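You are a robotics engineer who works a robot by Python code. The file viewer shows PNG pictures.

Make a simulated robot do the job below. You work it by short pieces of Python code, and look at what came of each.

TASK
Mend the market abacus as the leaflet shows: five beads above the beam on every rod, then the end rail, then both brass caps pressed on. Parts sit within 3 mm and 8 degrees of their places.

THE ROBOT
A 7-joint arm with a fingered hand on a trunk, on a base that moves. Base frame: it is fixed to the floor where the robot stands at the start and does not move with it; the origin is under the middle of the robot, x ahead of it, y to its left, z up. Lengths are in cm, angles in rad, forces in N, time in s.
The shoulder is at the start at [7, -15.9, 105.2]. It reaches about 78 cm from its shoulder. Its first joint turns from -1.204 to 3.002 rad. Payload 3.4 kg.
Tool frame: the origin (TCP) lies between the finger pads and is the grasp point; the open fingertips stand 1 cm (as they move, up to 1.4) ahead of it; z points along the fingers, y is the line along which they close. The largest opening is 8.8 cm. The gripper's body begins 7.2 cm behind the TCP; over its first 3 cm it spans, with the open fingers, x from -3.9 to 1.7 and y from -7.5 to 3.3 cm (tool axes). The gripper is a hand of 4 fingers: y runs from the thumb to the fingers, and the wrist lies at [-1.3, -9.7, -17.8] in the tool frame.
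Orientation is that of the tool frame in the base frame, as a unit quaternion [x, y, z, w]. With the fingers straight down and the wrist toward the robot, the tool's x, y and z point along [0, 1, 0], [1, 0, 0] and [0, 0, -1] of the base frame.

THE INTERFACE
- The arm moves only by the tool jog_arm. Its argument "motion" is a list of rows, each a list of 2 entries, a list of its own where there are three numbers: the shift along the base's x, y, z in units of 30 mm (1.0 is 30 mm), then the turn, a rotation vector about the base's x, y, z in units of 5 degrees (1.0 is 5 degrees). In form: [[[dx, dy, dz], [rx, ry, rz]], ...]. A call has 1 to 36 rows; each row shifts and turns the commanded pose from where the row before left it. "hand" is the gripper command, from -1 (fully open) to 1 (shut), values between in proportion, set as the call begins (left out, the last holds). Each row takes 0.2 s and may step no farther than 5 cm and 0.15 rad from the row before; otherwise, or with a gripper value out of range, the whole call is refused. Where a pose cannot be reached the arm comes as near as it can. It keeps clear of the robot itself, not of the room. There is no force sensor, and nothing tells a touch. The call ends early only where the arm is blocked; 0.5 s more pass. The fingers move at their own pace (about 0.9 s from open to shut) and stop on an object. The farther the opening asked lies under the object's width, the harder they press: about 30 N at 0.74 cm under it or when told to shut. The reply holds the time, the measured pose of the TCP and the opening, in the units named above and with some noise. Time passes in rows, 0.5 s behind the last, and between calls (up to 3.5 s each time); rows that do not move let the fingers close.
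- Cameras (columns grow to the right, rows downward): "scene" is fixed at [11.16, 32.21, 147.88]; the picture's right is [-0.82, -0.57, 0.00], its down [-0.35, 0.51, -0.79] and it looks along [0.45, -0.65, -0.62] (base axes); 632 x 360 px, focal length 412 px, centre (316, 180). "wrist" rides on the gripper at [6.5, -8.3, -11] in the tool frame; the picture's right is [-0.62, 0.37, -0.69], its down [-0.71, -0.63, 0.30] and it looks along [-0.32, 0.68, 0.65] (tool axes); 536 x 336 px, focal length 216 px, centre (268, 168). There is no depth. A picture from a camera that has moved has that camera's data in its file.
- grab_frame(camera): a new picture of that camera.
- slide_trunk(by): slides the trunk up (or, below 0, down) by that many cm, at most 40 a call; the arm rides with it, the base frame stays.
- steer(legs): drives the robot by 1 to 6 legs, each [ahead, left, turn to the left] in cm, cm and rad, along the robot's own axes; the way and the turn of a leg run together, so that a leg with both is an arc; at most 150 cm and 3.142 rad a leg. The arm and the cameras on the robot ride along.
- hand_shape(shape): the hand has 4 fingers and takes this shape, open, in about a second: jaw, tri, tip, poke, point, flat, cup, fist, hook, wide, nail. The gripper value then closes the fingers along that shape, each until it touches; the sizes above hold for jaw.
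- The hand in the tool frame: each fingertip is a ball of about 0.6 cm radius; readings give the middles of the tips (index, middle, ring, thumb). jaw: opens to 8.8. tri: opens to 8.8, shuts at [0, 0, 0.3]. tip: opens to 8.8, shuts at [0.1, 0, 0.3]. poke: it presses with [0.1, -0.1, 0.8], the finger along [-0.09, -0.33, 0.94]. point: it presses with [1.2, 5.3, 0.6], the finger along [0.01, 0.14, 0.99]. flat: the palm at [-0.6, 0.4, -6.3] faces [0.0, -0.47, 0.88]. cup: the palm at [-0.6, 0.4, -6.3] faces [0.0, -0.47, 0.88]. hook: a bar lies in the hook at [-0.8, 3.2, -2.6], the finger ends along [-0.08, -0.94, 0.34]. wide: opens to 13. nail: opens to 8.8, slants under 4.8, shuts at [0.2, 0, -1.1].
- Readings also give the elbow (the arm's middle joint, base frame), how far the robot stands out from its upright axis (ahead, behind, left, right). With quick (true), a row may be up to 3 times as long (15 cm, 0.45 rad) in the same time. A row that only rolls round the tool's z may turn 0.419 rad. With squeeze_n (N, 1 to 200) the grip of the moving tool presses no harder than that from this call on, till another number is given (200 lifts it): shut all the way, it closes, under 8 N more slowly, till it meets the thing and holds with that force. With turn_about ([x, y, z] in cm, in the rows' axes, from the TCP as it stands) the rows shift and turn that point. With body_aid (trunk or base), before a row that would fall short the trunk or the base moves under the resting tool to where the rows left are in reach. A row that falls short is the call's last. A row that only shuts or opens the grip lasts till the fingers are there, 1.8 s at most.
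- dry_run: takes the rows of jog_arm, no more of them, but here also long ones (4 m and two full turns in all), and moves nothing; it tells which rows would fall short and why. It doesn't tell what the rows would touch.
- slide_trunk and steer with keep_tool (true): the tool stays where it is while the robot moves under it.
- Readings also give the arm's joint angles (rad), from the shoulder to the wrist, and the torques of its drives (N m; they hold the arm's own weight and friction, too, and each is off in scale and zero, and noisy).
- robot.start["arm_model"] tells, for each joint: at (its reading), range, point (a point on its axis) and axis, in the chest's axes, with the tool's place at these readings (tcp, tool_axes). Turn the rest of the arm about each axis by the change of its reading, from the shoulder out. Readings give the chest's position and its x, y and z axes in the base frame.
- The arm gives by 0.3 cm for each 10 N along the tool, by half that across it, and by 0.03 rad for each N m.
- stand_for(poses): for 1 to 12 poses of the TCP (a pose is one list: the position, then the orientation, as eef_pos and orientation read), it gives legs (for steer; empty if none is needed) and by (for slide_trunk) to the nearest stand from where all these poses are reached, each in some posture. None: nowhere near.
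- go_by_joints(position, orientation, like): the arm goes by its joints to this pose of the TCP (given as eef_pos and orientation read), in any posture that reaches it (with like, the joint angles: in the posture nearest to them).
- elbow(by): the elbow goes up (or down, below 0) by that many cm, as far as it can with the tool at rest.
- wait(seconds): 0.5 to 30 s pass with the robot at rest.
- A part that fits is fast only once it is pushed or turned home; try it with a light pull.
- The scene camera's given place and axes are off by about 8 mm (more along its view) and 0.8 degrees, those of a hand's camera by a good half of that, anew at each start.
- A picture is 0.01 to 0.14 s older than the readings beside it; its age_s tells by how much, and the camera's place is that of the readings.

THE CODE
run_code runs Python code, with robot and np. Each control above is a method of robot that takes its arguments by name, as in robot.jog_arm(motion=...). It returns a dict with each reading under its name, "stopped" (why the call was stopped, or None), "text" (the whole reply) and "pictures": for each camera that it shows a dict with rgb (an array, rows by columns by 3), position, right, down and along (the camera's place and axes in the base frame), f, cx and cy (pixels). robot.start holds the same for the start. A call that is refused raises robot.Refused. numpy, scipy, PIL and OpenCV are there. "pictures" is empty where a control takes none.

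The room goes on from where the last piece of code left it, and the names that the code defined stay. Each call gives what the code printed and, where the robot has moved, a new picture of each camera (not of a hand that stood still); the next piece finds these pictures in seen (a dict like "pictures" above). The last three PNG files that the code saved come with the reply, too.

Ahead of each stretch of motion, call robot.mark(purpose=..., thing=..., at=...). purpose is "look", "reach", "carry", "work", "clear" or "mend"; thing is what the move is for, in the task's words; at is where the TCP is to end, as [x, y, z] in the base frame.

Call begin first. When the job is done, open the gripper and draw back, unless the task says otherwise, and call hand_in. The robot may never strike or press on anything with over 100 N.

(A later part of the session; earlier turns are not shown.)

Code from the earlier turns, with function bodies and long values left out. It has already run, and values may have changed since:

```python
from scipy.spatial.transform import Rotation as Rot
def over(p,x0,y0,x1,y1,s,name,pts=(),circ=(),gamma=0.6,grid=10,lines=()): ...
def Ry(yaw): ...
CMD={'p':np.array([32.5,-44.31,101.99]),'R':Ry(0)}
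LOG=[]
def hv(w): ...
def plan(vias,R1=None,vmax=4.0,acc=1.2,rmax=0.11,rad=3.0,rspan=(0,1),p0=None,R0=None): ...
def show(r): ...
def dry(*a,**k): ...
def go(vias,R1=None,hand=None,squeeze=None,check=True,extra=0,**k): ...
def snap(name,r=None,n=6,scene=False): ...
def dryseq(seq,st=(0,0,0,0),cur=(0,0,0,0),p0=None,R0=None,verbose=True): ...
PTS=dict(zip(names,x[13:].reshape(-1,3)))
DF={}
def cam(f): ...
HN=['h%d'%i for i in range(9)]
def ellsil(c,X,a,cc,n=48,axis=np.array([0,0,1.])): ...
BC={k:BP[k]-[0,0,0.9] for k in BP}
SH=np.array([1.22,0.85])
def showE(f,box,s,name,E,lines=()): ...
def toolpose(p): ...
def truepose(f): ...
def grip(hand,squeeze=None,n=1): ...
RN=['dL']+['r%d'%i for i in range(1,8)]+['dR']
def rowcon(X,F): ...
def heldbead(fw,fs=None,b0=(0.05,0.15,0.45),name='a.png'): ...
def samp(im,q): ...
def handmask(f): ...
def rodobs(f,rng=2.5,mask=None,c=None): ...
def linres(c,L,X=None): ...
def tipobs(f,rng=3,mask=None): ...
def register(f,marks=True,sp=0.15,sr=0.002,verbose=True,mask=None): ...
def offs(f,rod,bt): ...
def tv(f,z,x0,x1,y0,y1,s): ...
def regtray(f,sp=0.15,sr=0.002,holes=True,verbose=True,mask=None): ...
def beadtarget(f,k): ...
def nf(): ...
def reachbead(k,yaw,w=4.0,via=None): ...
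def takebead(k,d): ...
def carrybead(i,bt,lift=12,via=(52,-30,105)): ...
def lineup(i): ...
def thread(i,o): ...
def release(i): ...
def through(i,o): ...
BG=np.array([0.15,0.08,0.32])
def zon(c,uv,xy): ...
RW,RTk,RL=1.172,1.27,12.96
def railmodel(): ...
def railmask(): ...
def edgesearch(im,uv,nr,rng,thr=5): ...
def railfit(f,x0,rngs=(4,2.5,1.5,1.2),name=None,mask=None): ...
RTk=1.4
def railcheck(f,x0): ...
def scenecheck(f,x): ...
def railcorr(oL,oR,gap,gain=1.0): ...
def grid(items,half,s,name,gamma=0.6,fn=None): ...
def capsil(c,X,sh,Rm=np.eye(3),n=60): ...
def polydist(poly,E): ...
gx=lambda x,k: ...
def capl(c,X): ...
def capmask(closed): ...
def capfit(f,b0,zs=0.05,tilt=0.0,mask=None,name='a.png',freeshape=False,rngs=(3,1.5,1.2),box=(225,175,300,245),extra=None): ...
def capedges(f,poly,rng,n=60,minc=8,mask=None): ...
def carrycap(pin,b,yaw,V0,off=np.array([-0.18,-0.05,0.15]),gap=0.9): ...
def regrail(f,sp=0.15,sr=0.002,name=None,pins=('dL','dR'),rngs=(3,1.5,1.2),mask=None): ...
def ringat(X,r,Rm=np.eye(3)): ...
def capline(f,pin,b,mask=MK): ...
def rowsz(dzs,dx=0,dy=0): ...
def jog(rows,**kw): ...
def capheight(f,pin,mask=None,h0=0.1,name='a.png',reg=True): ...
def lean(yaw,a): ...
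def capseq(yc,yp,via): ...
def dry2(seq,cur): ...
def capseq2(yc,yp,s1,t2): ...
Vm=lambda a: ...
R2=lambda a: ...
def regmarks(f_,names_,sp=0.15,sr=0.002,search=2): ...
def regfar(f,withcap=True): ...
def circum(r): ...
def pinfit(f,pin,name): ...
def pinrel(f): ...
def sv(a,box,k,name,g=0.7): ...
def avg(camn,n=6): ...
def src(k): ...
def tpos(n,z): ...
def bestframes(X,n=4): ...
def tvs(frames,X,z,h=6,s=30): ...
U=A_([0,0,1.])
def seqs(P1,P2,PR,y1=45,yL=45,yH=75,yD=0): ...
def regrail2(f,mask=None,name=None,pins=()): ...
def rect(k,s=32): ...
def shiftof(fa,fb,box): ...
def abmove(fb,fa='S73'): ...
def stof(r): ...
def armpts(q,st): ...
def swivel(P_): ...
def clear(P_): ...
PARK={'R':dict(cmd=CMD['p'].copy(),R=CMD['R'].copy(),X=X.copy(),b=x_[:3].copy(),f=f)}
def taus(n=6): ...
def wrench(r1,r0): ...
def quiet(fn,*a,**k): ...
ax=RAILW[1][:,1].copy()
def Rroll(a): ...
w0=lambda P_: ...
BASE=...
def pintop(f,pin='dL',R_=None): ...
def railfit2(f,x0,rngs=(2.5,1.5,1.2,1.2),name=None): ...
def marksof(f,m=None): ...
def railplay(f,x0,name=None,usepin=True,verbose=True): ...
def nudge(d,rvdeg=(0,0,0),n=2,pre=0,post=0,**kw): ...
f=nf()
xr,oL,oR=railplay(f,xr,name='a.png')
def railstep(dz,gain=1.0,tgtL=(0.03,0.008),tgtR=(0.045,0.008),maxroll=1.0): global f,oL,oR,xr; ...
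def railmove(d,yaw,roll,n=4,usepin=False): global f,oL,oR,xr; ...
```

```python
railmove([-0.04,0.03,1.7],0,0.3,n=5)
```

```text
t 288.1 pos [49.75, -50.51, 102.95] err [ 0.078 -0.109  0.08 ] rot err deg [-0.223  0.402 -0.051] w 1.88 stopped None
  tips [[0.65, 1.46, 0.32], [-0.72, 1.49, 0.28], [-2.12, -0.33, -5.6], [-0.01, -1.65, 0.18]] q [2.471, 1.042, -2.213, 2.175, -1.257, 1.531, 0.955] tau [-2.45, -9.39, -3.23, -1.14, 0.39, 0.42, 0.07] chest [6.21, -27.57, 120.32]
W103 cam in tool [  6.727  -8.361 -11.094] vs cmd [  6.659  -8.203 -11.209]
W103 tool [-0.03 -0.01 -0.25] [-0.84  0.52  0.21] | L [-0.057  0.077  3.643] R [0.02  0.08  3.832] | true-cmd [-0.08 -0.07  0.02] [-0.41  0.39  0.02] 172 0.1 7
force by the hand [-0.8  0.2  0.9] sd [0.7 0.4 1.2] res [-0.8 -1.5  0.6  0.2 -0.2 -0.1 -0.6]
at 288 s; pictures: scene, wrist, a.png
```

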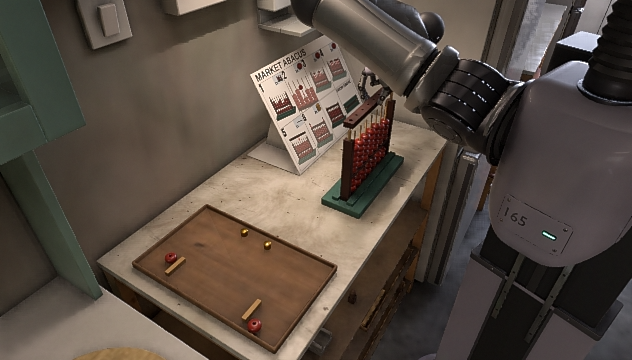

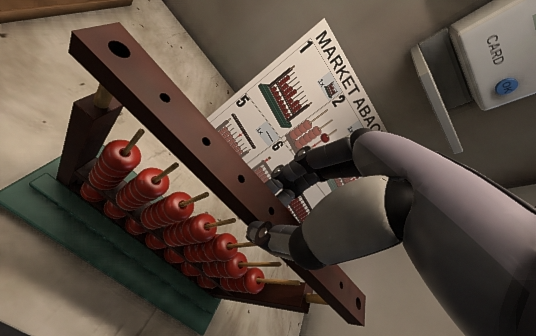

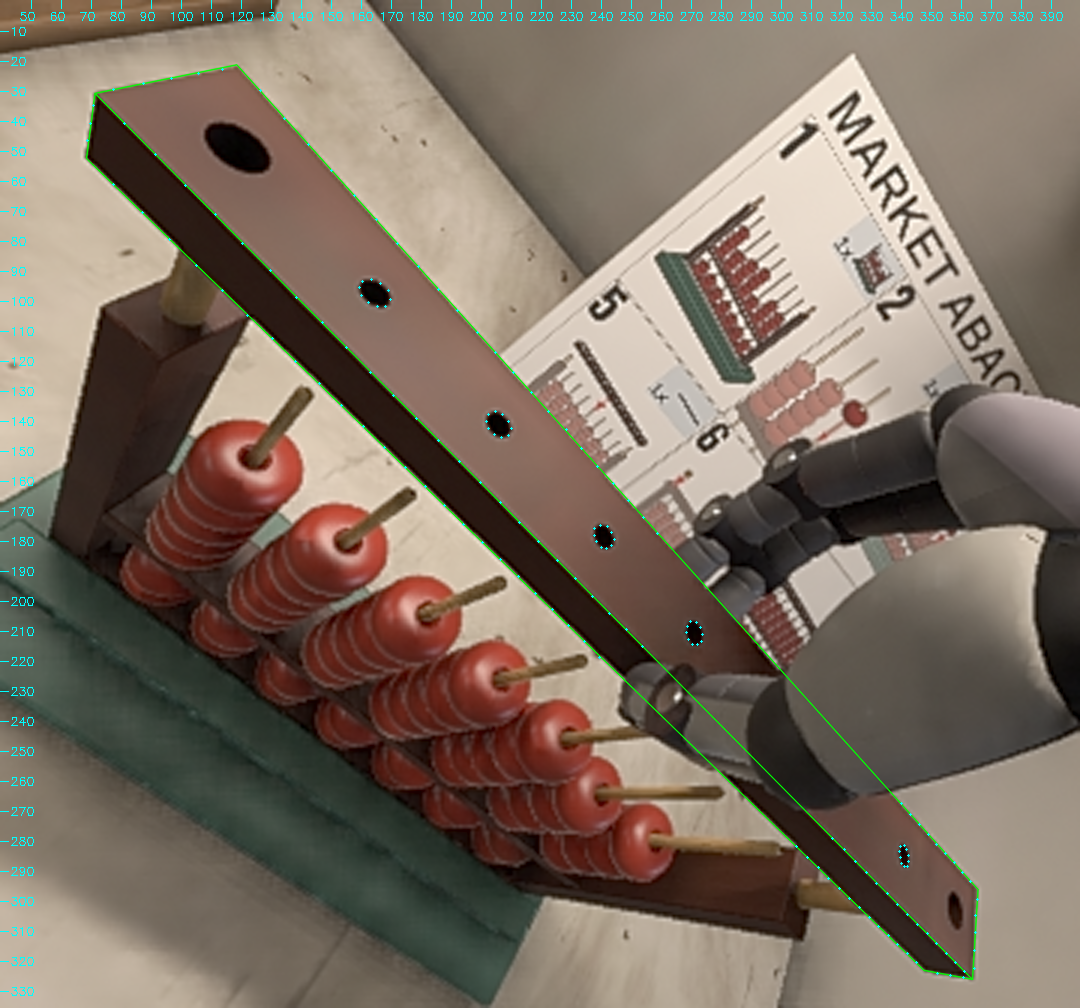

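```python
def railclear(rows,b=(0,0,1.15)):
    pp=CMD['p'].copy();RR=CMD['R'].copy();worst=9
    for row in rows:
        for sub in range(3):
            pp=pp+np.array(row[0]);RR=Rot.from_rotvec(np.radians(5/3*np.array(row[1]))).as_matrix()@RR
            S_=pp+np.array([[x_,0,b[2]] for x_ in np.linspace(-13,13,53)])@RR.T
            for T_ in [PTS[n] for n in RN]:
                near=np.linalg.norm(S_[:,:2]-T_[:2],axis=1)<4
                if near.any(): worst=min(worst,(S_[near,2]-T_[2]).min())
    return worst
XR0=xr.copy()
RP=Ry(92)@Rot.from_rotvec([0,-xr[4],0]).as_matrix()
PRc=np.array([57.9,-9.6,80.04]);g=PRc-RP@xr[:3];h=g+[0,0,0.55];p=CMD['p'].copy()
V=[p+[0.3,0.5,3.0],(54,-36,106.5),(57,-20,104),h+[0,-0.5,8],h];k_=dict(R1=RP,rad=[2.4,8,8,5],rspan=(0.08,0.68),vmax=3.2,acc=0.8,rmax=0.1)
rows,_,_=plan(V,**k_);wc=railclear(rows);print('least clearance',wc,'tool axes',RP.round(3))
if wc>0.8 and dry(V,**k_):
    robot.mark(purpose='mend',thing='end rail',at=[float(a) for a in g])
    go(V,**k_);f=nf();snap(f,scene=True);print(LOG[-1]['elbow'])
    regtray(f,holes=False);pt,Rt=truepose(f);xr,w_,n_,e_=railfit2(f,xr,name='a.png');print(xr[:3],np.degrees(xr[3:]),n_,e_)
    print('true',pt,'true-cmd',pt-CMD['p'],'undersides',w_([RL,0,RTk]),w_([-RL,0,RTk]))
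```

```text
least clearance 1.1653360465164724 tool axes [[-0.999 -0.035  0.009]
 [-0.035  0.999  0.   ]
 [-0.009  0.    -1.   ]]
30 rows: every row is in reach
t 295.1 pos [58.02, -9.7, 80.5] err [ 0.143 -0.11   0.162] rot err deg [-0.117 -0.285 -0.396] w 1.83 stopped None
  tips [[0.83, 1.37, 0.28], [-0.66, 1.54, 0.3], [-2.12, -0.33, -5.6], [0.07, -1.55, 0.32]] q [1.737, 0.593, -0.714, 1.674, -1.227, 1.171, 0.396] tau [10.6, -1.33, -1.73, -1.25, 0.14, 0.57, 0.04] chest [6.3, -27.47, 120.49]
W104 cam in tool [  6.625  -8.037 -10.906] vs cmd [  6.593  -8.081 -11.052]
[45.29, -8.2, 121.85]
W104 DF [ 0.023  0.005 -0.383] [0.021 0.003 0.003] beads {'D': (36, 0.36)} marks {}
[ 0.037 -0.106 -0.266] [-1.67   0.479  0.127] 173 0.10298073496570165
true [57.997 -9.846 80.544] true-cmd [ 0.12  -0.255  0.206] undersides [ 45.01  -10.238  79.337] [70.921 -9.595 79.484]
at 295 s; pictures: scene, wrist, a.png
```

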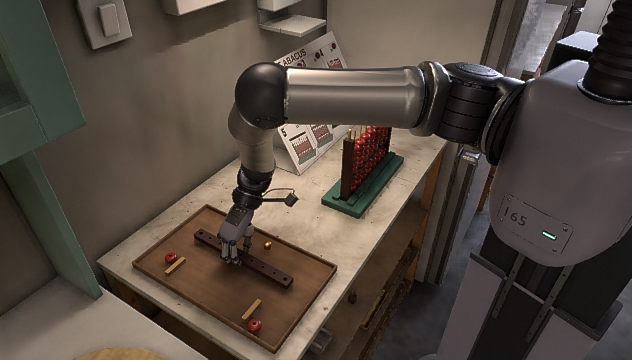

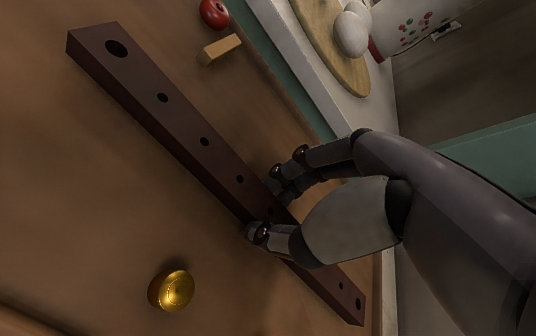

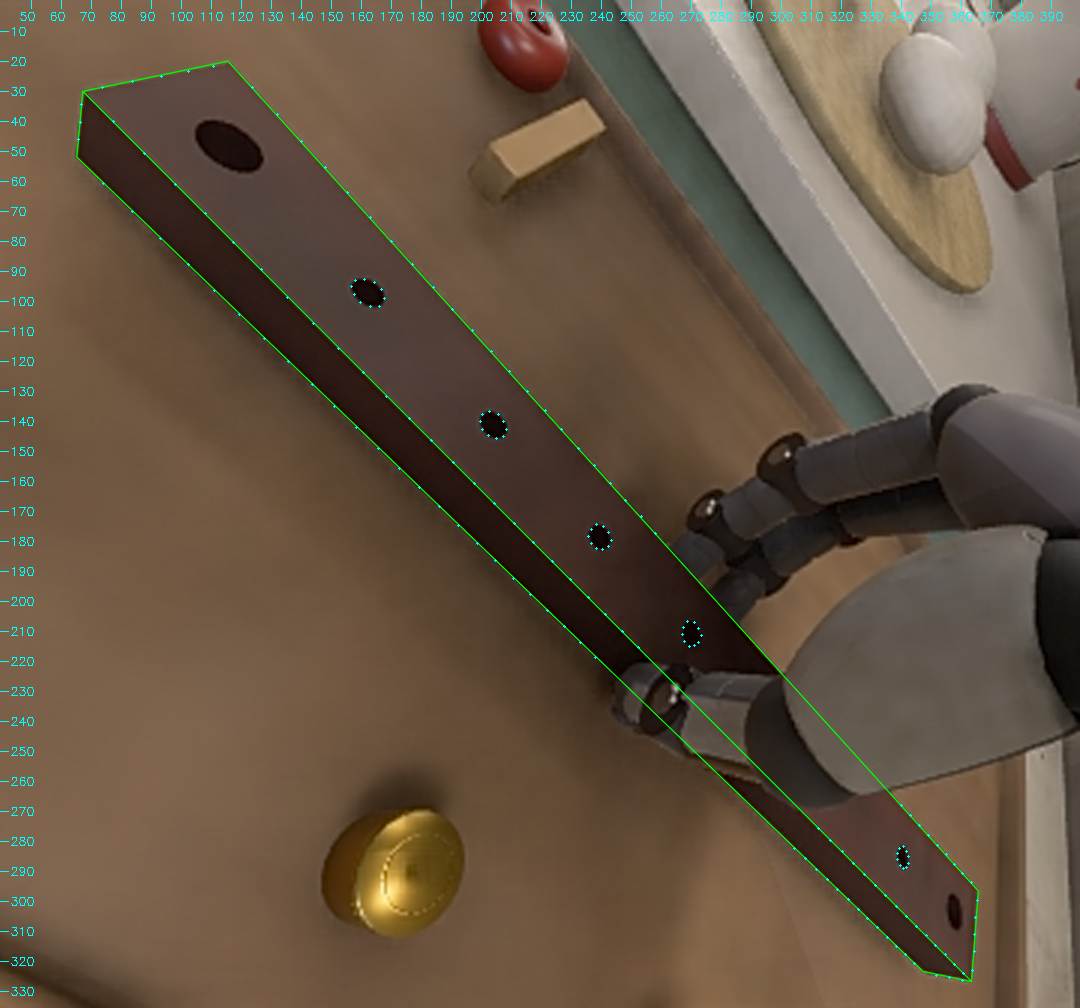

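```python
jog(rowsz([-0.28,-0.28,-0.15]))
grip(hv(4.0));f0=f;f=nf();snap(f);DF[f]=DF[f0].copy();xr,w_,n_,e_=railfit2(f,xr,name='c.png');print('rail in tool',xr[:3],np.degrees(xr[3:]),n_,e_)
PARK['rail']=dict(cmd=CMD['p'].copy(),R=CMD['R'].copy(),x=xr.copy(),f=f,r=LOG[-1])
yH=78;k='H';g=BC[k]-Ry(yH)@BG;p=CMD['p'].copy();h=g+[0.05,0.1,3.0]
V=[p+[0,0,6],h+[-1,-1,4],h];k_=dict(R1=Ry(yH),rad=[3.5,3],rspan=(0.2,0.85),vmax=3.0,acc=0.9)
if e_<0.2 and dry(V+[g],**dict(k_,rad=[3.5,3,0.1])) and dry(V,**k_):
    robot.mark(purpose='reach',thing='bead',at=[float(a) for a in g])
    go(V,**k_);f=nf();snap(f,scene=True);print(LOG[-1]['elbow']);LEFT={'H','D'};regtray(f,holes=False);d=beadtarget(f,k);print('shift',d)
    over(cam(f),190,150,320,270,8,'a.png',lines=[ellsil(cam(f),BC[k],*SH)],gamma=0.6)
```

```text
t 296.0 pos [57.82, -9.75, 79.78] err [-0.057 -0.16   0.152] rot err deg [-0.231 -0.287 -0.397] w 1.83 stopped None
  tips [[0.83, 1.37, 0.28], [-0.72, 1.51, 0.23], [-2.12, -0.33, -5.6], [0.11, -1.58, 0.13]] q [1.717, 0.602, -0.695, 1.66, -1.218, 1.166, 0.389] tau [9.45, -0.85, -1.33, -0.89, 0.11, 0.31, -0.03] chest [6.28, -27.46, 120.5]
t 297.3 pos [57.92, -9.88, 79.76] err [ 0.043 -0.29   0.132] rot err deg [-0.231 -0.287 -0.397] w 3.88 stopped None
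  tips [[0.75, 2.48, 0.33], [-0.71, 2.45, 0.29], [-2.14, -0.59, -4.81], [0.09, -2.68, 0.29]] q [1.716, 0.602, -0.695, 1.66, -1.218, 1.166, 0.387] tau [10.89, -1.75, -1.62, -0.96, 0.18, 0.44, 0.07] chest [6.29, -27.47, 120.49]
W105 cam in tool [  6.625  -8.079 -10.94 ] vs cmd [  6.7    -8.277 -11.073]
rail in tool [ 0.043 -0.109 -0.341] [-1.35   0.906  0.153] 172 0.10024442397870757
12 rows: every row is in reach
11 rows: every row is in reach
t 300.0 pos [70.71, -1.68, 82.91] err [-0.006 -0.292  0.14 ] rot err deg [-0.378 -0.306 -0.048] w 3.94 stopped None
  tips [[0.67, 2.59, 0.26], [-0.7, 2.61, 0.3], [-2.07, -0.52, -4.73], [0.09, -2.68, 0.29]] q [1.595, 0.641, -0.723, 1.059, -1.319, 1.004, 1.101] tau [12.31, 0.21, -1.5, -2.76, 0.46, 0.15, 0.0] chest [6.31, -27.45, 120.5]
W106 cam in tool [  6.59   -8.077 -11.151] vs cmd [  6.615  -8.298 -11.29 ]
[46.48, -9.35, 118.85]
W106 DF [-0.229 -0.066 -0.187] [ 0.006 -0.023  0.005] beads {'H': (48, 0.19)} marks {}
bead H [70.533 -1.381 79.45 ] vs map [-0.003 -0.002  0.   ] in tool [0.13  0.336 3.492] true-cmd [-0.15  -0.325  0.175]
shift [ 0.094  0.225 -3.173]
at 300 s; pictures: scene, wrist, c.png, a.png
```

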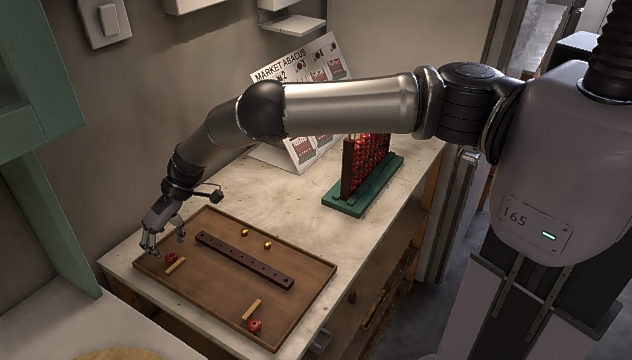

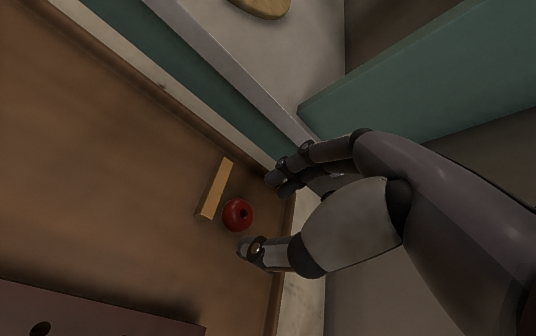

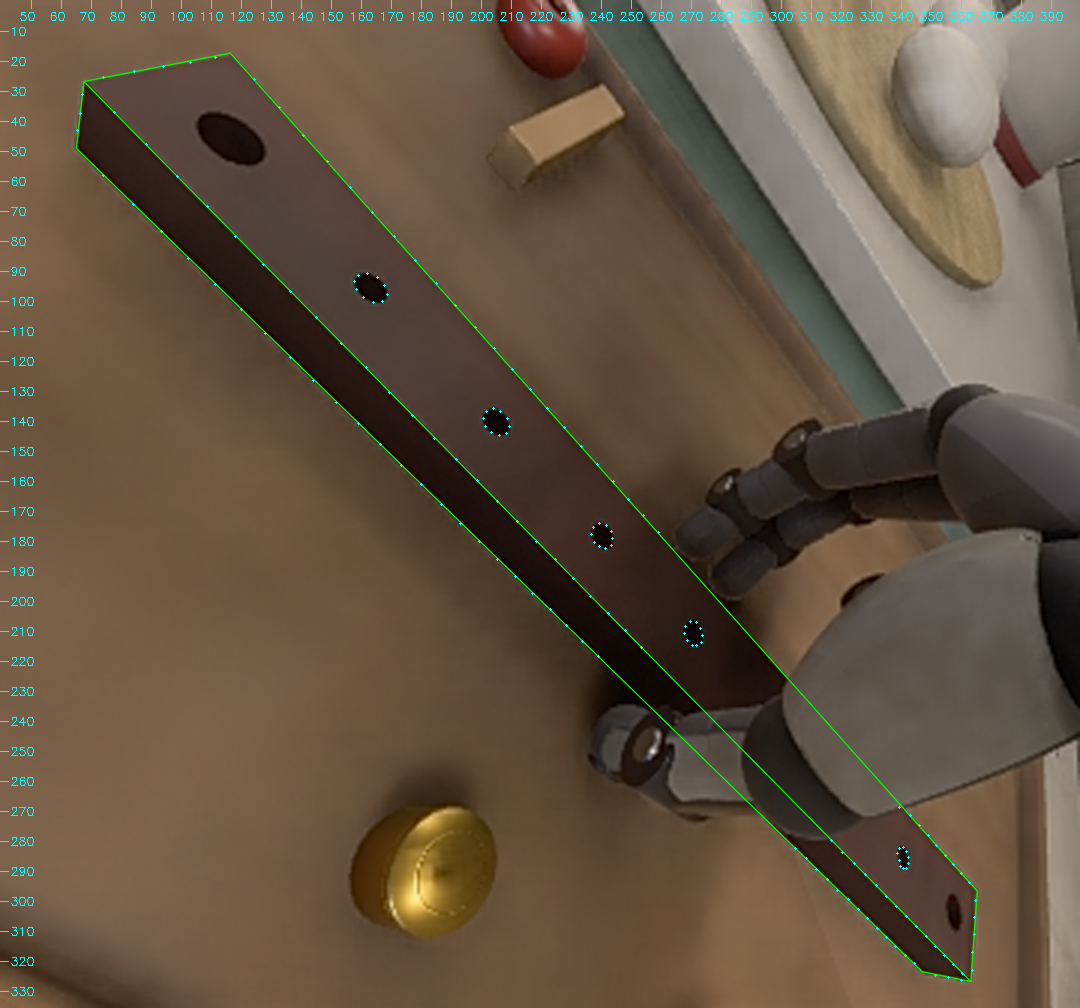

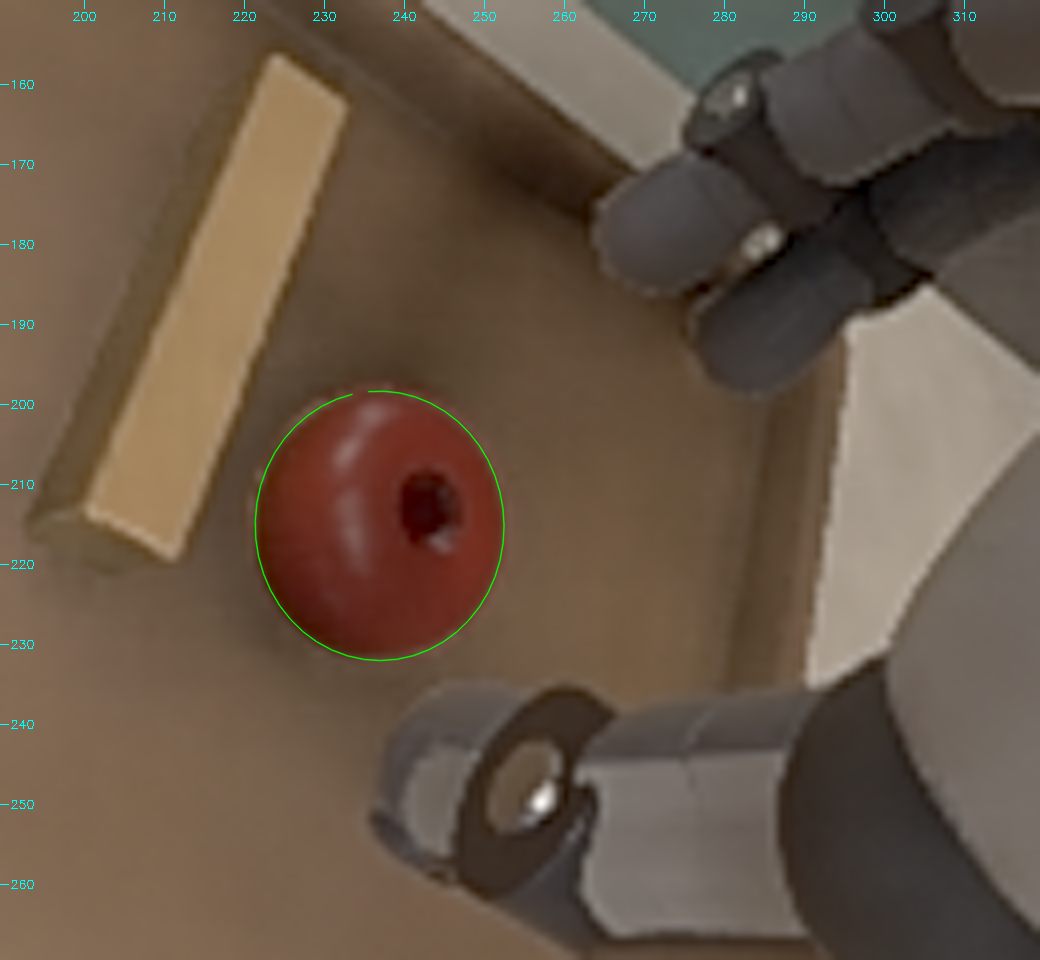

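```python
HN0=list(HN);HN=[]
BG=np.array([0.07,0.08,0.32]);d=beadtarget(f,'H')
res_=takebead('H',d);print(res_)
```

```text
bead H [70.533 -1.381 79.45 ] vs map [-0.003 -0.002  0.   ] in tool [0.13  0.336 3.492] true-cmd [-0.15  -0.325  0.175]
t 301.2 pos [70.79, -1.26, 79.71] err [ 0.058 -0.113  0.114] rot err deg [-0.264 -0.318 -0.048] w 3.94 stopped None
  tips [[0.67, 2.59, 0.26], [-0.7, 2.61, 0.3], [-2.07, -0.52, -4.73], [0.09, -2.68, 0.29]] q [1.456, 0.667, -0.639, 0.929, -1.292, 0.97, 1.127] tau [11.94, 1.85, -1.03, -2.74, 0.39, 0.15, 0.08] chest [6.31, -27.46, 120.49]
W107 cam in tool [  6.506  -8.128 -11.025] vs cmd [  6.503  -8.184 -11.124]
W107 DF [-0.19  -0.151 -0.405] [ 0.012 -0.017  0.003] beads {'H': (32, 0.34)} marks {}
bead H [70.524 -1.389 79.45 ] vs map [-0.012 -0.011  0.   ] in tool [0.098 0.036 0.358] true-cmd [-0.123 -0.296  0.213]
left [-0.037 -0.037 -0.038]
t 302.7 pos [70.8, -1.25, 79.7] err [ 0.068 -0.103  0.104] rot err deg [-0.264 -0.318 -0.048] w 1.98 stopped None
  tips [[0.71, 1.62, 0.32], [-0.68, 1.6, 0.35], [-2.1, -0.51, -4.89], [0.04, -1.57, 0.21]] q [1.456, 0.667, -0.639, 0.927, -1.292, 0.97, 1.127] tau [12.32, 1.28, -1.41, -2.46, 0.38, 0.25, 0.06] chest [6.31, -27.46, 120.49]
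W108 cam in tool [  6.513  -8.14  -11.025] vs cmd [  6.503  -8.184 -11.114]
W108 DF [0. 0. 0.] [0. 0. 0.] beads {} marks {}
bead [71.059 -1.024 79.262] in tool [0.015 0.252 0.363] rms 0.78 48
(array([71.059, -1.024, 79.262]), array([0.015, 0.252, 0.363]))
at 303 s; pictures: scene, wrist, a.png
```

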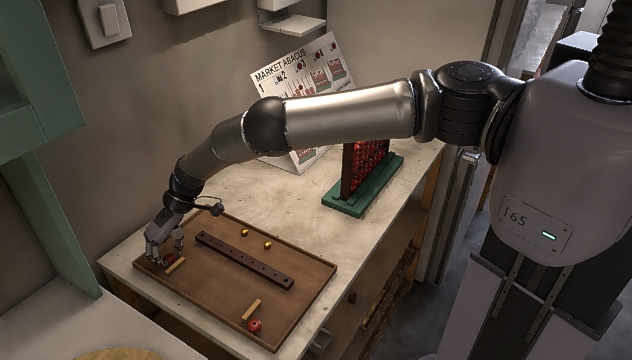

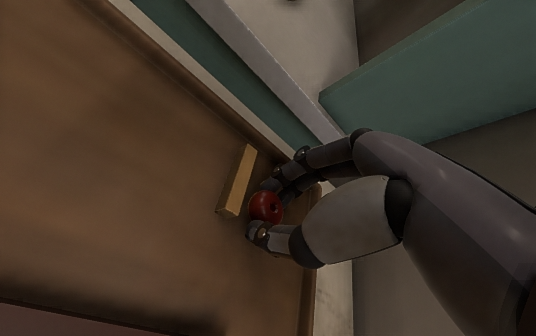

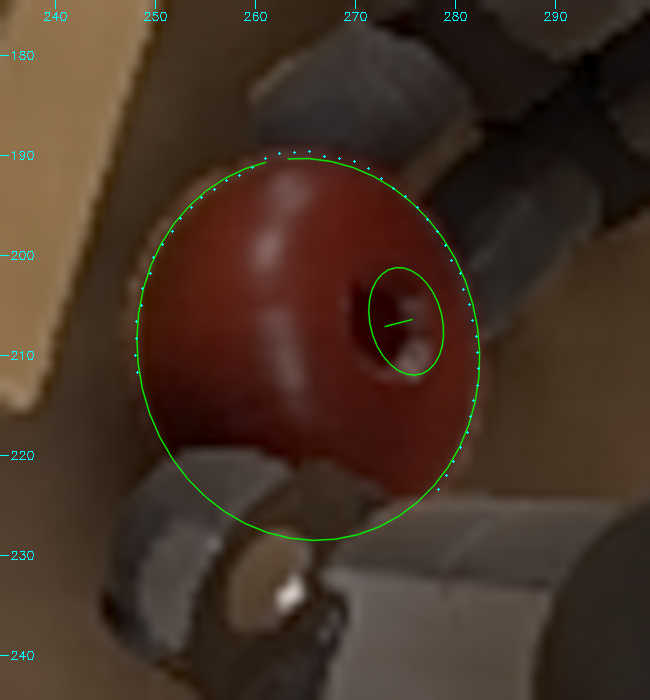

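```python
def carrybead2(i,bt,V0,rad,rspan,off=np.array([-0.08,-0.1,0.08])):
    T=PTS['r%d'%i];h=T+[0,0,1.6]-Ry(0)@np.array(bt)-off
    V=V0+[np.r_[h[:2],105.0],h];k_=dict(R1=Ry(0),rad=rad+[2.6],rspan=rspan,vmax=3.8,acc=1.0)
    ok=dry(V+[h-[0,0,3]],**dict(k_,rad=rad+[2.6,0.1],rspan=(rspan[0]*0.96,rspan[1]*0.96))) and dry(V,**k_)
    if not ok: return None
    robot.mark(purpose='carry',thing='bead',at=[float(a) for a in T+[0,0,-0.9]])
    go(V,**k_);return True
p=CMD['p'].copy();bt=(0.04,0.2,0.33);ZG=0.33
if carrybead2(7,bt,[p+[0,0,11],(61,-26,105),(54,-46,105.5)],[7,10,6],(0.12,0.92)):
    print(LOG[-1]['elbow'],circum(LOG[-1]))
    f=nf();snap(f,scene=True);L,T_,M=register(f);X,b=heldbead(f,b0=bt);pt,Rt=truepose(f);T=PTS['r7']
    c=cam(f);dv=X-c['position'];Xz=X+dv*(ZG-b[2])/(Rt.T@dv)[2]
    print('true-cmd',pt-CMD['p'],'offset mono',X-T,'by grip height',Xz-T,'by fingers',pt+Rt@np.r_[circum(LOG[-1])[0],ZG]-T)
    showE(f,(0,20,330,300),4,'b.png',[[l[2] for l in L],list(T_.values())],[[PTS[n],PTS[n]-[0,0,2.5]] for n in RN])
```

```text
25 rows: every row is in reach
24 rows: every row is in reach
t 309.0 pos [49.96, -59.46, 100.98] err [-0.008  0.032  0.172] rot err deg [-0.486  0.162 -0.324] w 2.0 stopped None
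  tips [[0.68, 1.52, 0.27], [-0.85, 1.52, 0.28], [-2.14, -0.4, -5.47], [0.06, -1.55, 0.22]] q [2.327, 1.459, -2.222, 1.833, -1.033, 1.724, 1.138] tau [-5.36, -8.51, -3.57, -0.71, 0.41, 0.22, 0.09] chest [6.21, -27.71, 120.2]
[50.07, -32.94, 122.02] (array([-0.085,  0.077]), np.float64(1.6333381873988067))
W109 cam in tool [  6.621  -8.339 -10.873] vs cmd [  6.792  -8.278 -11.012]
W109 DF [ 0.002 -0.022  0.065] [ 0.202  0.103 -0.006] lines {'r2': (5, 0.15), 'r3': (5, -0.06), 'r4': (5, -0.06), 'r5': (5, -0.05), 'r6': (9, 0.06), 'r7': (6, 0.07)}
  tips {'r2': [0.0, -0.7], 'r3': [0.0, -0.1], 'r4': [-0.0, -0.0], 'r5': [-0.3, 0.2], 'r6': [-0.1, 0.1]} marks {'t3': [-0.3, 0.2]}
bead [ 49.965 -59.437 100.586] in tool [0.072 0.04  0.149] rms 0.74 49
true-cmd [-0.044 -0.015 -0.071] offset mono [-0.123  0.115  1.629] by grip height [ 0.018 -0.002  1.449] by fingers [-0.087 -0.043  1.449]
at 309 s; pictures: scene, wrist, a.png, b.png
```

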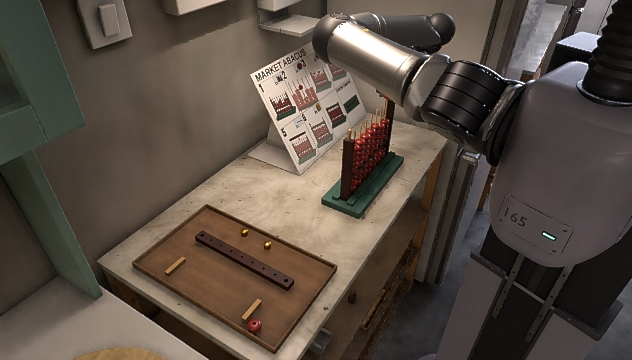

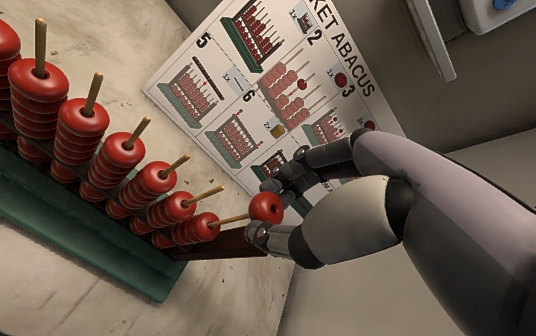

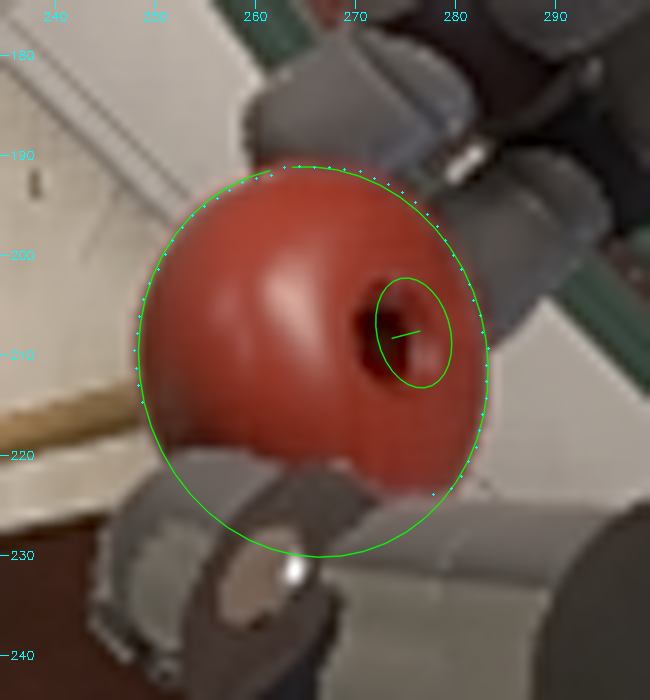

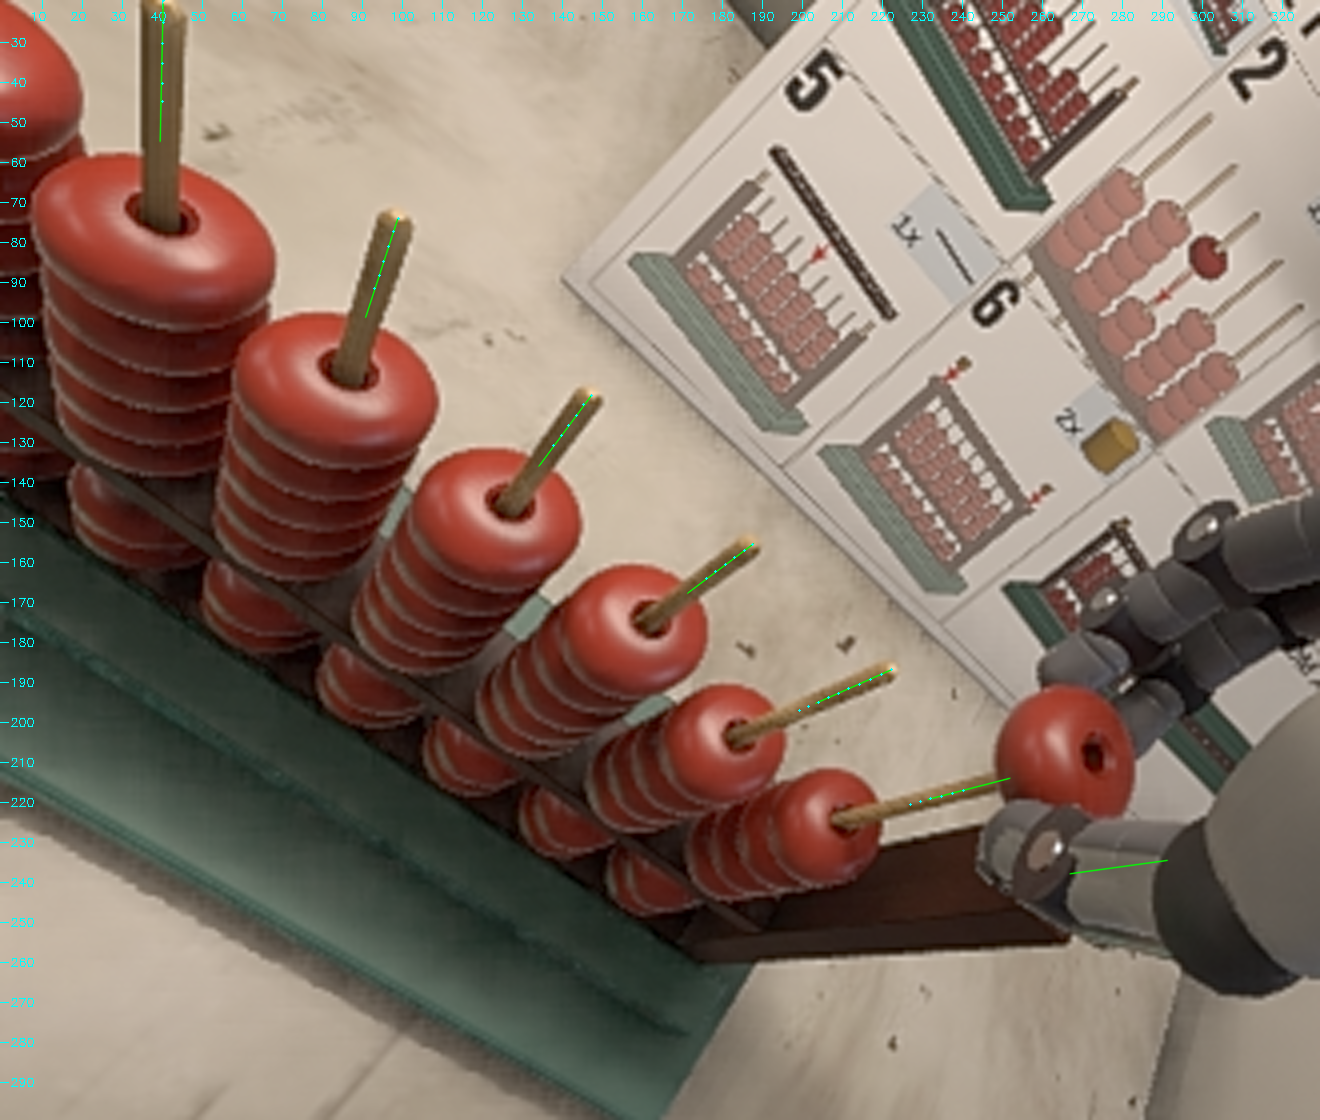

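```python
BT0=(0.0,0.13,0.3);B3=LOG[-1]
o=through(7,np.array([-0.04,0.0,1.47]));wrench(LOG[-1],B3)
```

```text
t 310.7 pos [50.1, -59.7, 98.17] err [ 0.092 -0.208  0.082] rot err deg [-0.405  0.243 -0.162] w 2.0 stopped None
  tips [[0.68, 1.52, 0.27], [-0.85, 1.52, 0.28], [-2.14, -0.4, -5.47], [-0.01, -1.66, 0.19]] q [2.351, 1.478, -2.169, 1.815, -1.011, 1.667, 1.103] tau [-5.24, -8.06, -3.52, -0.69, 0.51, 0.16, 0.05] chest [6.21, -27.72, 120.2]
W110 cam in tool [  6.559  -8.226 -11.072] vs cmd [  6.452  -8.068 -11.142]
W110 DF [-0.194 -0.056 -0.048] [0.184 0.058 0.004] lines {'r3': (5, 0.07), 'r4': (5, -0.04), 'r5': (5, -0.14), 'r6': (9, 0.0)}
  tips {'r3': [0.2, -0.6], 'r4': [0.1, -0.2], 'r5': [-0.2, 0.1], 'r6': [-0.3, 0.0]} marks {'t15': [-0.3, 0.2]}
bead [ 50.164 -59.629  97.786] in tool [-0.013  0.141  0.26 ] rms 0.49 50
bead-tip [ 0.076 -0.078 -1.171]
force by the hand [ 0.4 -0.5 -0.4] sd [0.6 0.4 1. ] res [ 0.1  0.6  0.1  0.4  0.2  0.3 -0.6]
at 311 s; pictures: scene, wrist, a.png
```

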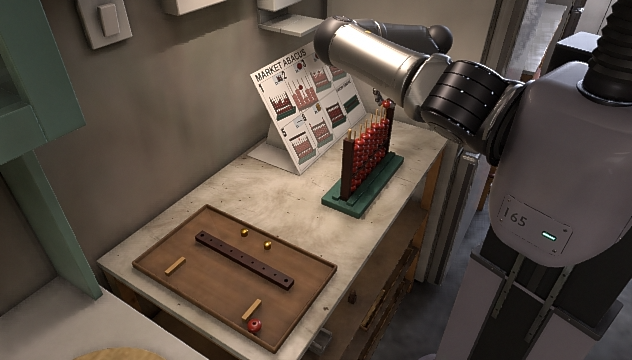

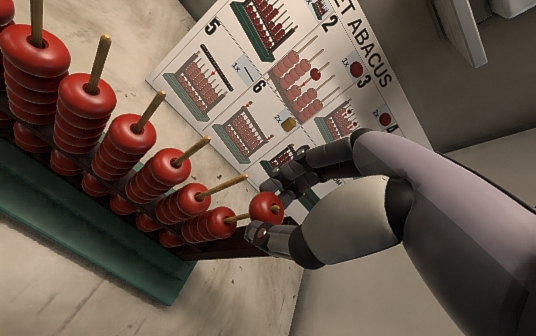

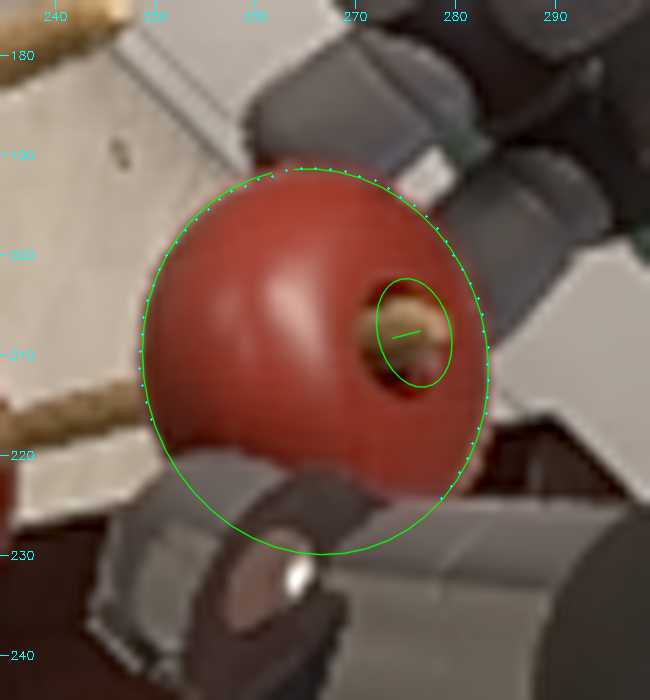

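```python
release(7)
L_=LOG[-1];cur=stof(L_)
for yD in (8,12,15,18):
    D=BC['D'];D2=D+[-1.5,-1.0,0]
    s3=[(tpos('r7',105),0),((55,-45,105.5),20),((58,-25,103),45),((52,-8,95),35),(D+7*U,yD),(D+1.1*U,yD),(D2+1.1*U,yD),(D2+0.3*U,yD),(D2+8*U,yD),((52,-8,95),35),((58,-25,103),45),((55,-45,105),20),(tpos('r6',104),0),(tpos('r6',98),0)]
    print(yD,dryseq(s3,cur,cur)[:190])
```

```text
t 312.0 pos [50.11, -59.7, 98.17] err [ 0.102 -0.208  0.082] rot err deg [-0.405  0.243 -0.162] w 3.92 stopped None
  tips [[0.72, 2.63, 0.3], [-0.83, 2.54, 0.28], [-2.0, -0.53, -4.67], [0.01, -2.56, 0.39]] q [2.351, 1.478, -2.169, 1.813, -1.011, 1.667, 1.103] tau [-5.62, -8.63, -3.55, -0.36, 0.45, 0.26, 0.05] chest [6.21, -27.72, 120.2]
W111 cam in tool [  6.559  -8.236 -11.072] vs cmd [  6.452  -8.068 -11.142]
8 would fall short: row 5 (row 5: the arm would meet the robot's body; short by 1.2 cm and 0.035 rad; another posture of the arm reaches the last pose; )
12 every row is in reach
15 every row is in reach
18 every row is in reach
at 312 s; pictures: scene, wrist, a.png
```

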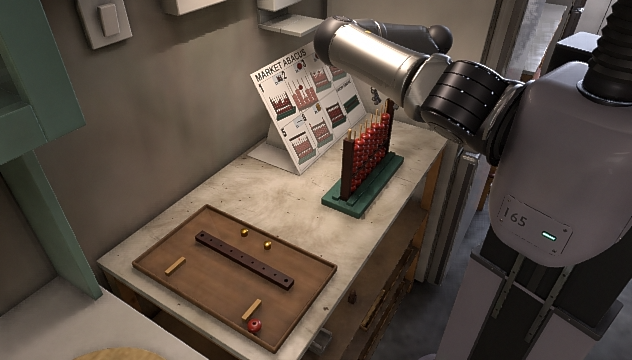

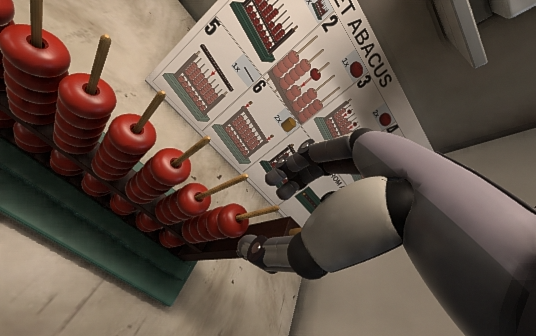

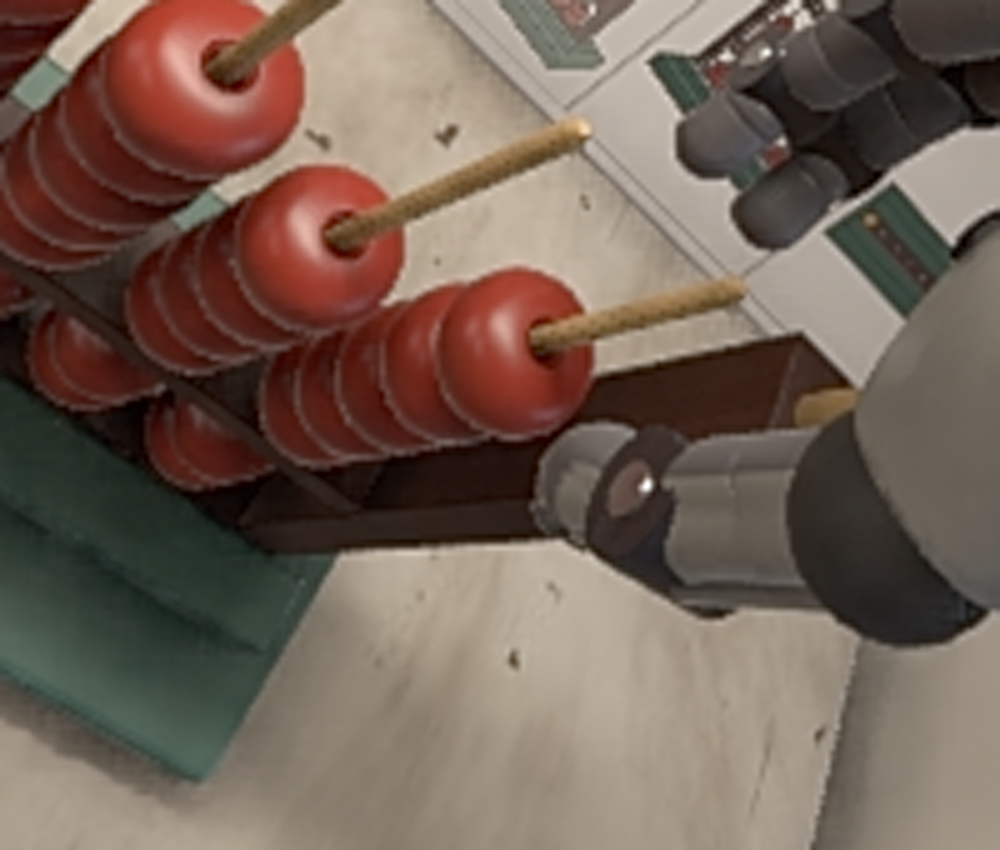

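```python
yD=14;D=BC['D'].copy();bcage=np.array([0.0,0.03,1.16])   # bead centre in the tool when caged
g=D-Ry(yD)@bcage;h=g+[0.1,0.1,2.0];p=CMD['p'].copy()
V=[np.r_[p[:2],104.5],(58,-44,105.5),(60,-22,102),h+[2,-1.5,7],h];k_=dict(R1=Ry(yD),rad=[3,8,10,5],rspan=(0.1,0.4),vmax=4.0,acc=1.0)
if dry(V+[g,g+[-1.5,-1,0],g+[-1.5,-1,-0.85]],**dict(k_,rad=[3,8,10,5,0.1,0.1,0.1])) and dry(V,**k_):
    robot.mark(purpose='reach',thing='bead',at=[float(a) for a in g])
    go(V,hand=hv(2.05),**k_);f=nf();snap(f,scene=True);print(LOG[-1]['elbow']);regtray(f,holes=False);beadtarget(f,'D')
    BLK=[np.array([[46.86,1.23,79.86],[47.84,1.27,79.86],[48.1,-3.72,79.86],[47.12,-3.77,79.86],[46.86,1.23,79.86]]),np.array([[41,2.35,79.8],[50,2.71,79.8]])]
    over(cam(f),190,150,320,270,8,'a.png',lines=[ellsil(cam(f),D,*SH)]+BLK,gamma=0.6)
```

```text
25 rows: every row is in reach
24 rows: every row is in reach
t 318.3 pos [44.94, 0.87, 82.68] err [ 0.028 -0.237  0.07 ] rot err deg [-0.02   0.161  0.22 ] w 2.12 stopped None
  tips [[0.8, 1.56, 0.31], [-0.78, 1.52, 0.37], [-2.1, -0.57, -4.59], [0.01, -1.68, 0.38]] q [1.888, -0.337, -0.414, 2.145, 0.278, 0.443, 1.025] tau [13.23, 0.34, -1.8, -0.22, 0.32, 0.23, 0.04] chest [6.2, -27.46, 120.39]
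W112 cam in tool [  6.741  -8.258 -11.124] vs cmd [  6.469  -8.283 -11.22 ]
[22.37, 2.59, 126.46]
W112 DF [ 0.138 -0.122  0.023] [-0.029 -0.045  0.003] beads {'D': (41, 0.18)} marks {'t1': [-0.1, -0.0], 't7': [0.3, 0.1], 't17': [0.0, -0.3]}
bead D [44.846  0.989 79.45 ] vs map [ 0.005 -0.025  0.   ] in tool [ 0.149 -0.081  3.365] true-cmd [ 0.062 -0.231  0.205]
at 318 s; pictures: scene, wrist, a.png
```

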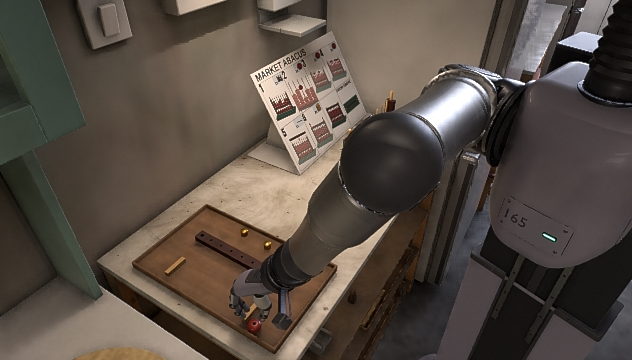

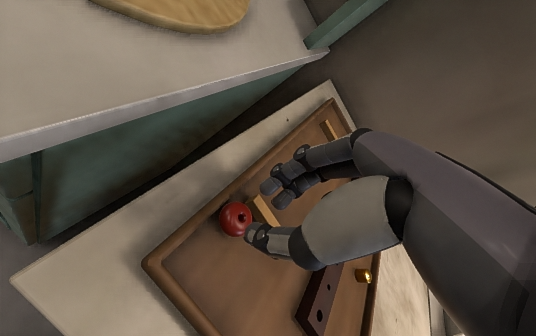

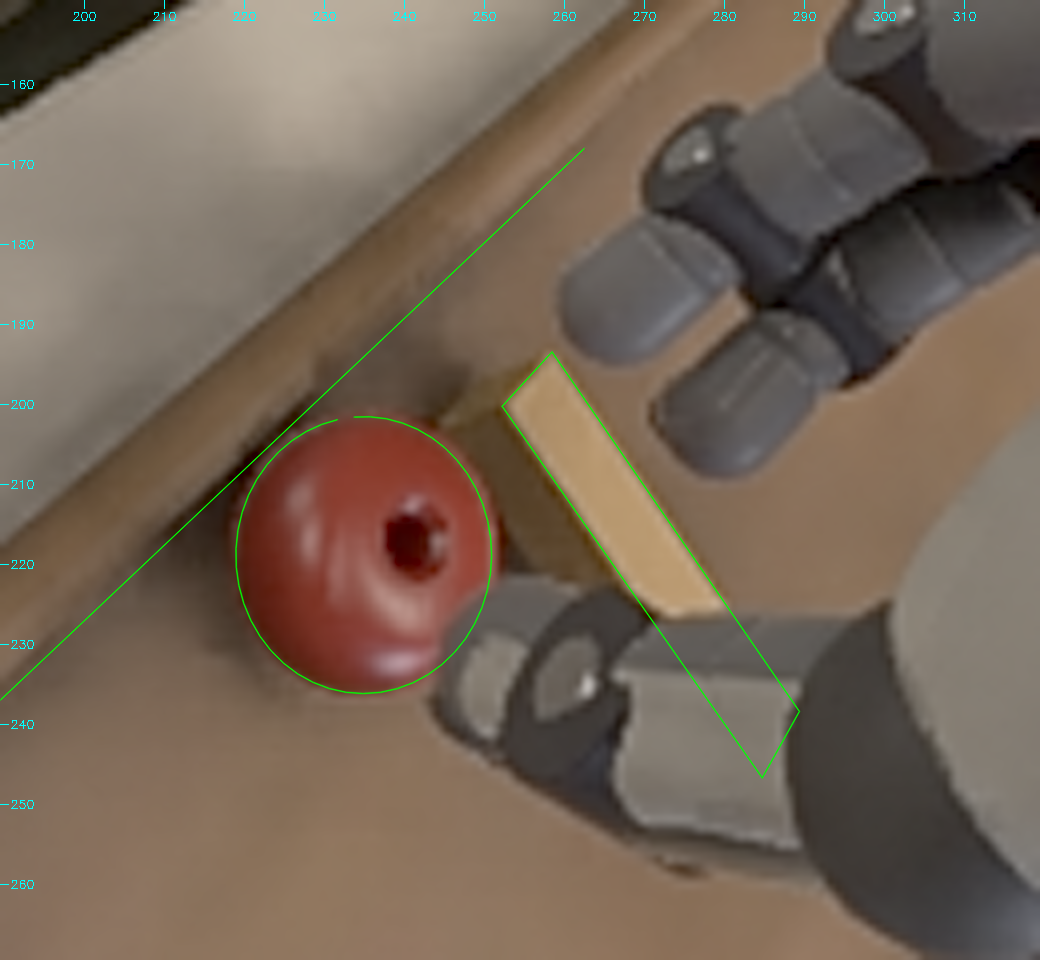

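```python
pt,Rt=truepose(f);zfix=(LOG[-1]['eef_pos'][2]-0.05-pt[2])/2
d=Rt@(np.array([0.149,-0.081,3.365+zfix])-np.array([0.0,0.05,1.2]));print(d,zfix)
p=CMD['p'].copy();B4=LOG[-1]
go([p+[d[0],d[1],-0.9],p+d],vmax=0.8,acc=0.4,rad=0.5);wrench(LOG[-1],B4)
f=nf();snap(f);regtray(f,holes=False);beadtarget(f,'D')
over(cam(f),205,155,315,255,9,'a.png',lines=[ellsil(cam(f),D,*SH)]+BLK,gamma=0.6);
```

```text
[-0.172  0.106 -2.072] -0.09244328394903789
t 319.7 pos [44.82, 1.08, 80.63] err [ 0.08  -0.133  0.093] rot err deg [-0.02   0.161  0.22 ] w 2.11 stopped None
  tips [[0.8, 1.56, 0.31], [-0.78, 1.52, 0.37], [-2.1, -0.57, -4.59], [0.01, -1.68, 0.38]] q [1.843, -0.258, -0.358, 2.084, 0.428, 0.482, 0.845] tau [14.18, 0.62, -1.12, -0.1, 0.23, 0.37, 0.01] chest [6.12, -27.4, 120.37]
force by the hand [-2.5  0.2  3.3] sd [1.4 0.6 2.5] res [ 0.2  1.2  0.6  0.2 -0.1  0.7 -1.4]
W113 cam in tool [  6.664  -8.278 -11.024] vs cmd [  6.48   -8.227 -11.143]
W113 DF [-0.01  -0.213 -0.065] [-0.281  0.017  0.093] beads {'D': (41, 0.24)} marks {'t1': [0.0, -0.8], 't17': [0.2, -0.0]}
bead D [44.815  1.007 79.45 ] vs map [-0.026 -0.007  0.   ] in tool [-0.092  0.07   1.212] true-cmd [-0.011 -0.125  0.124]
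at 320 s; pictures: scene, wrist, a.png
```

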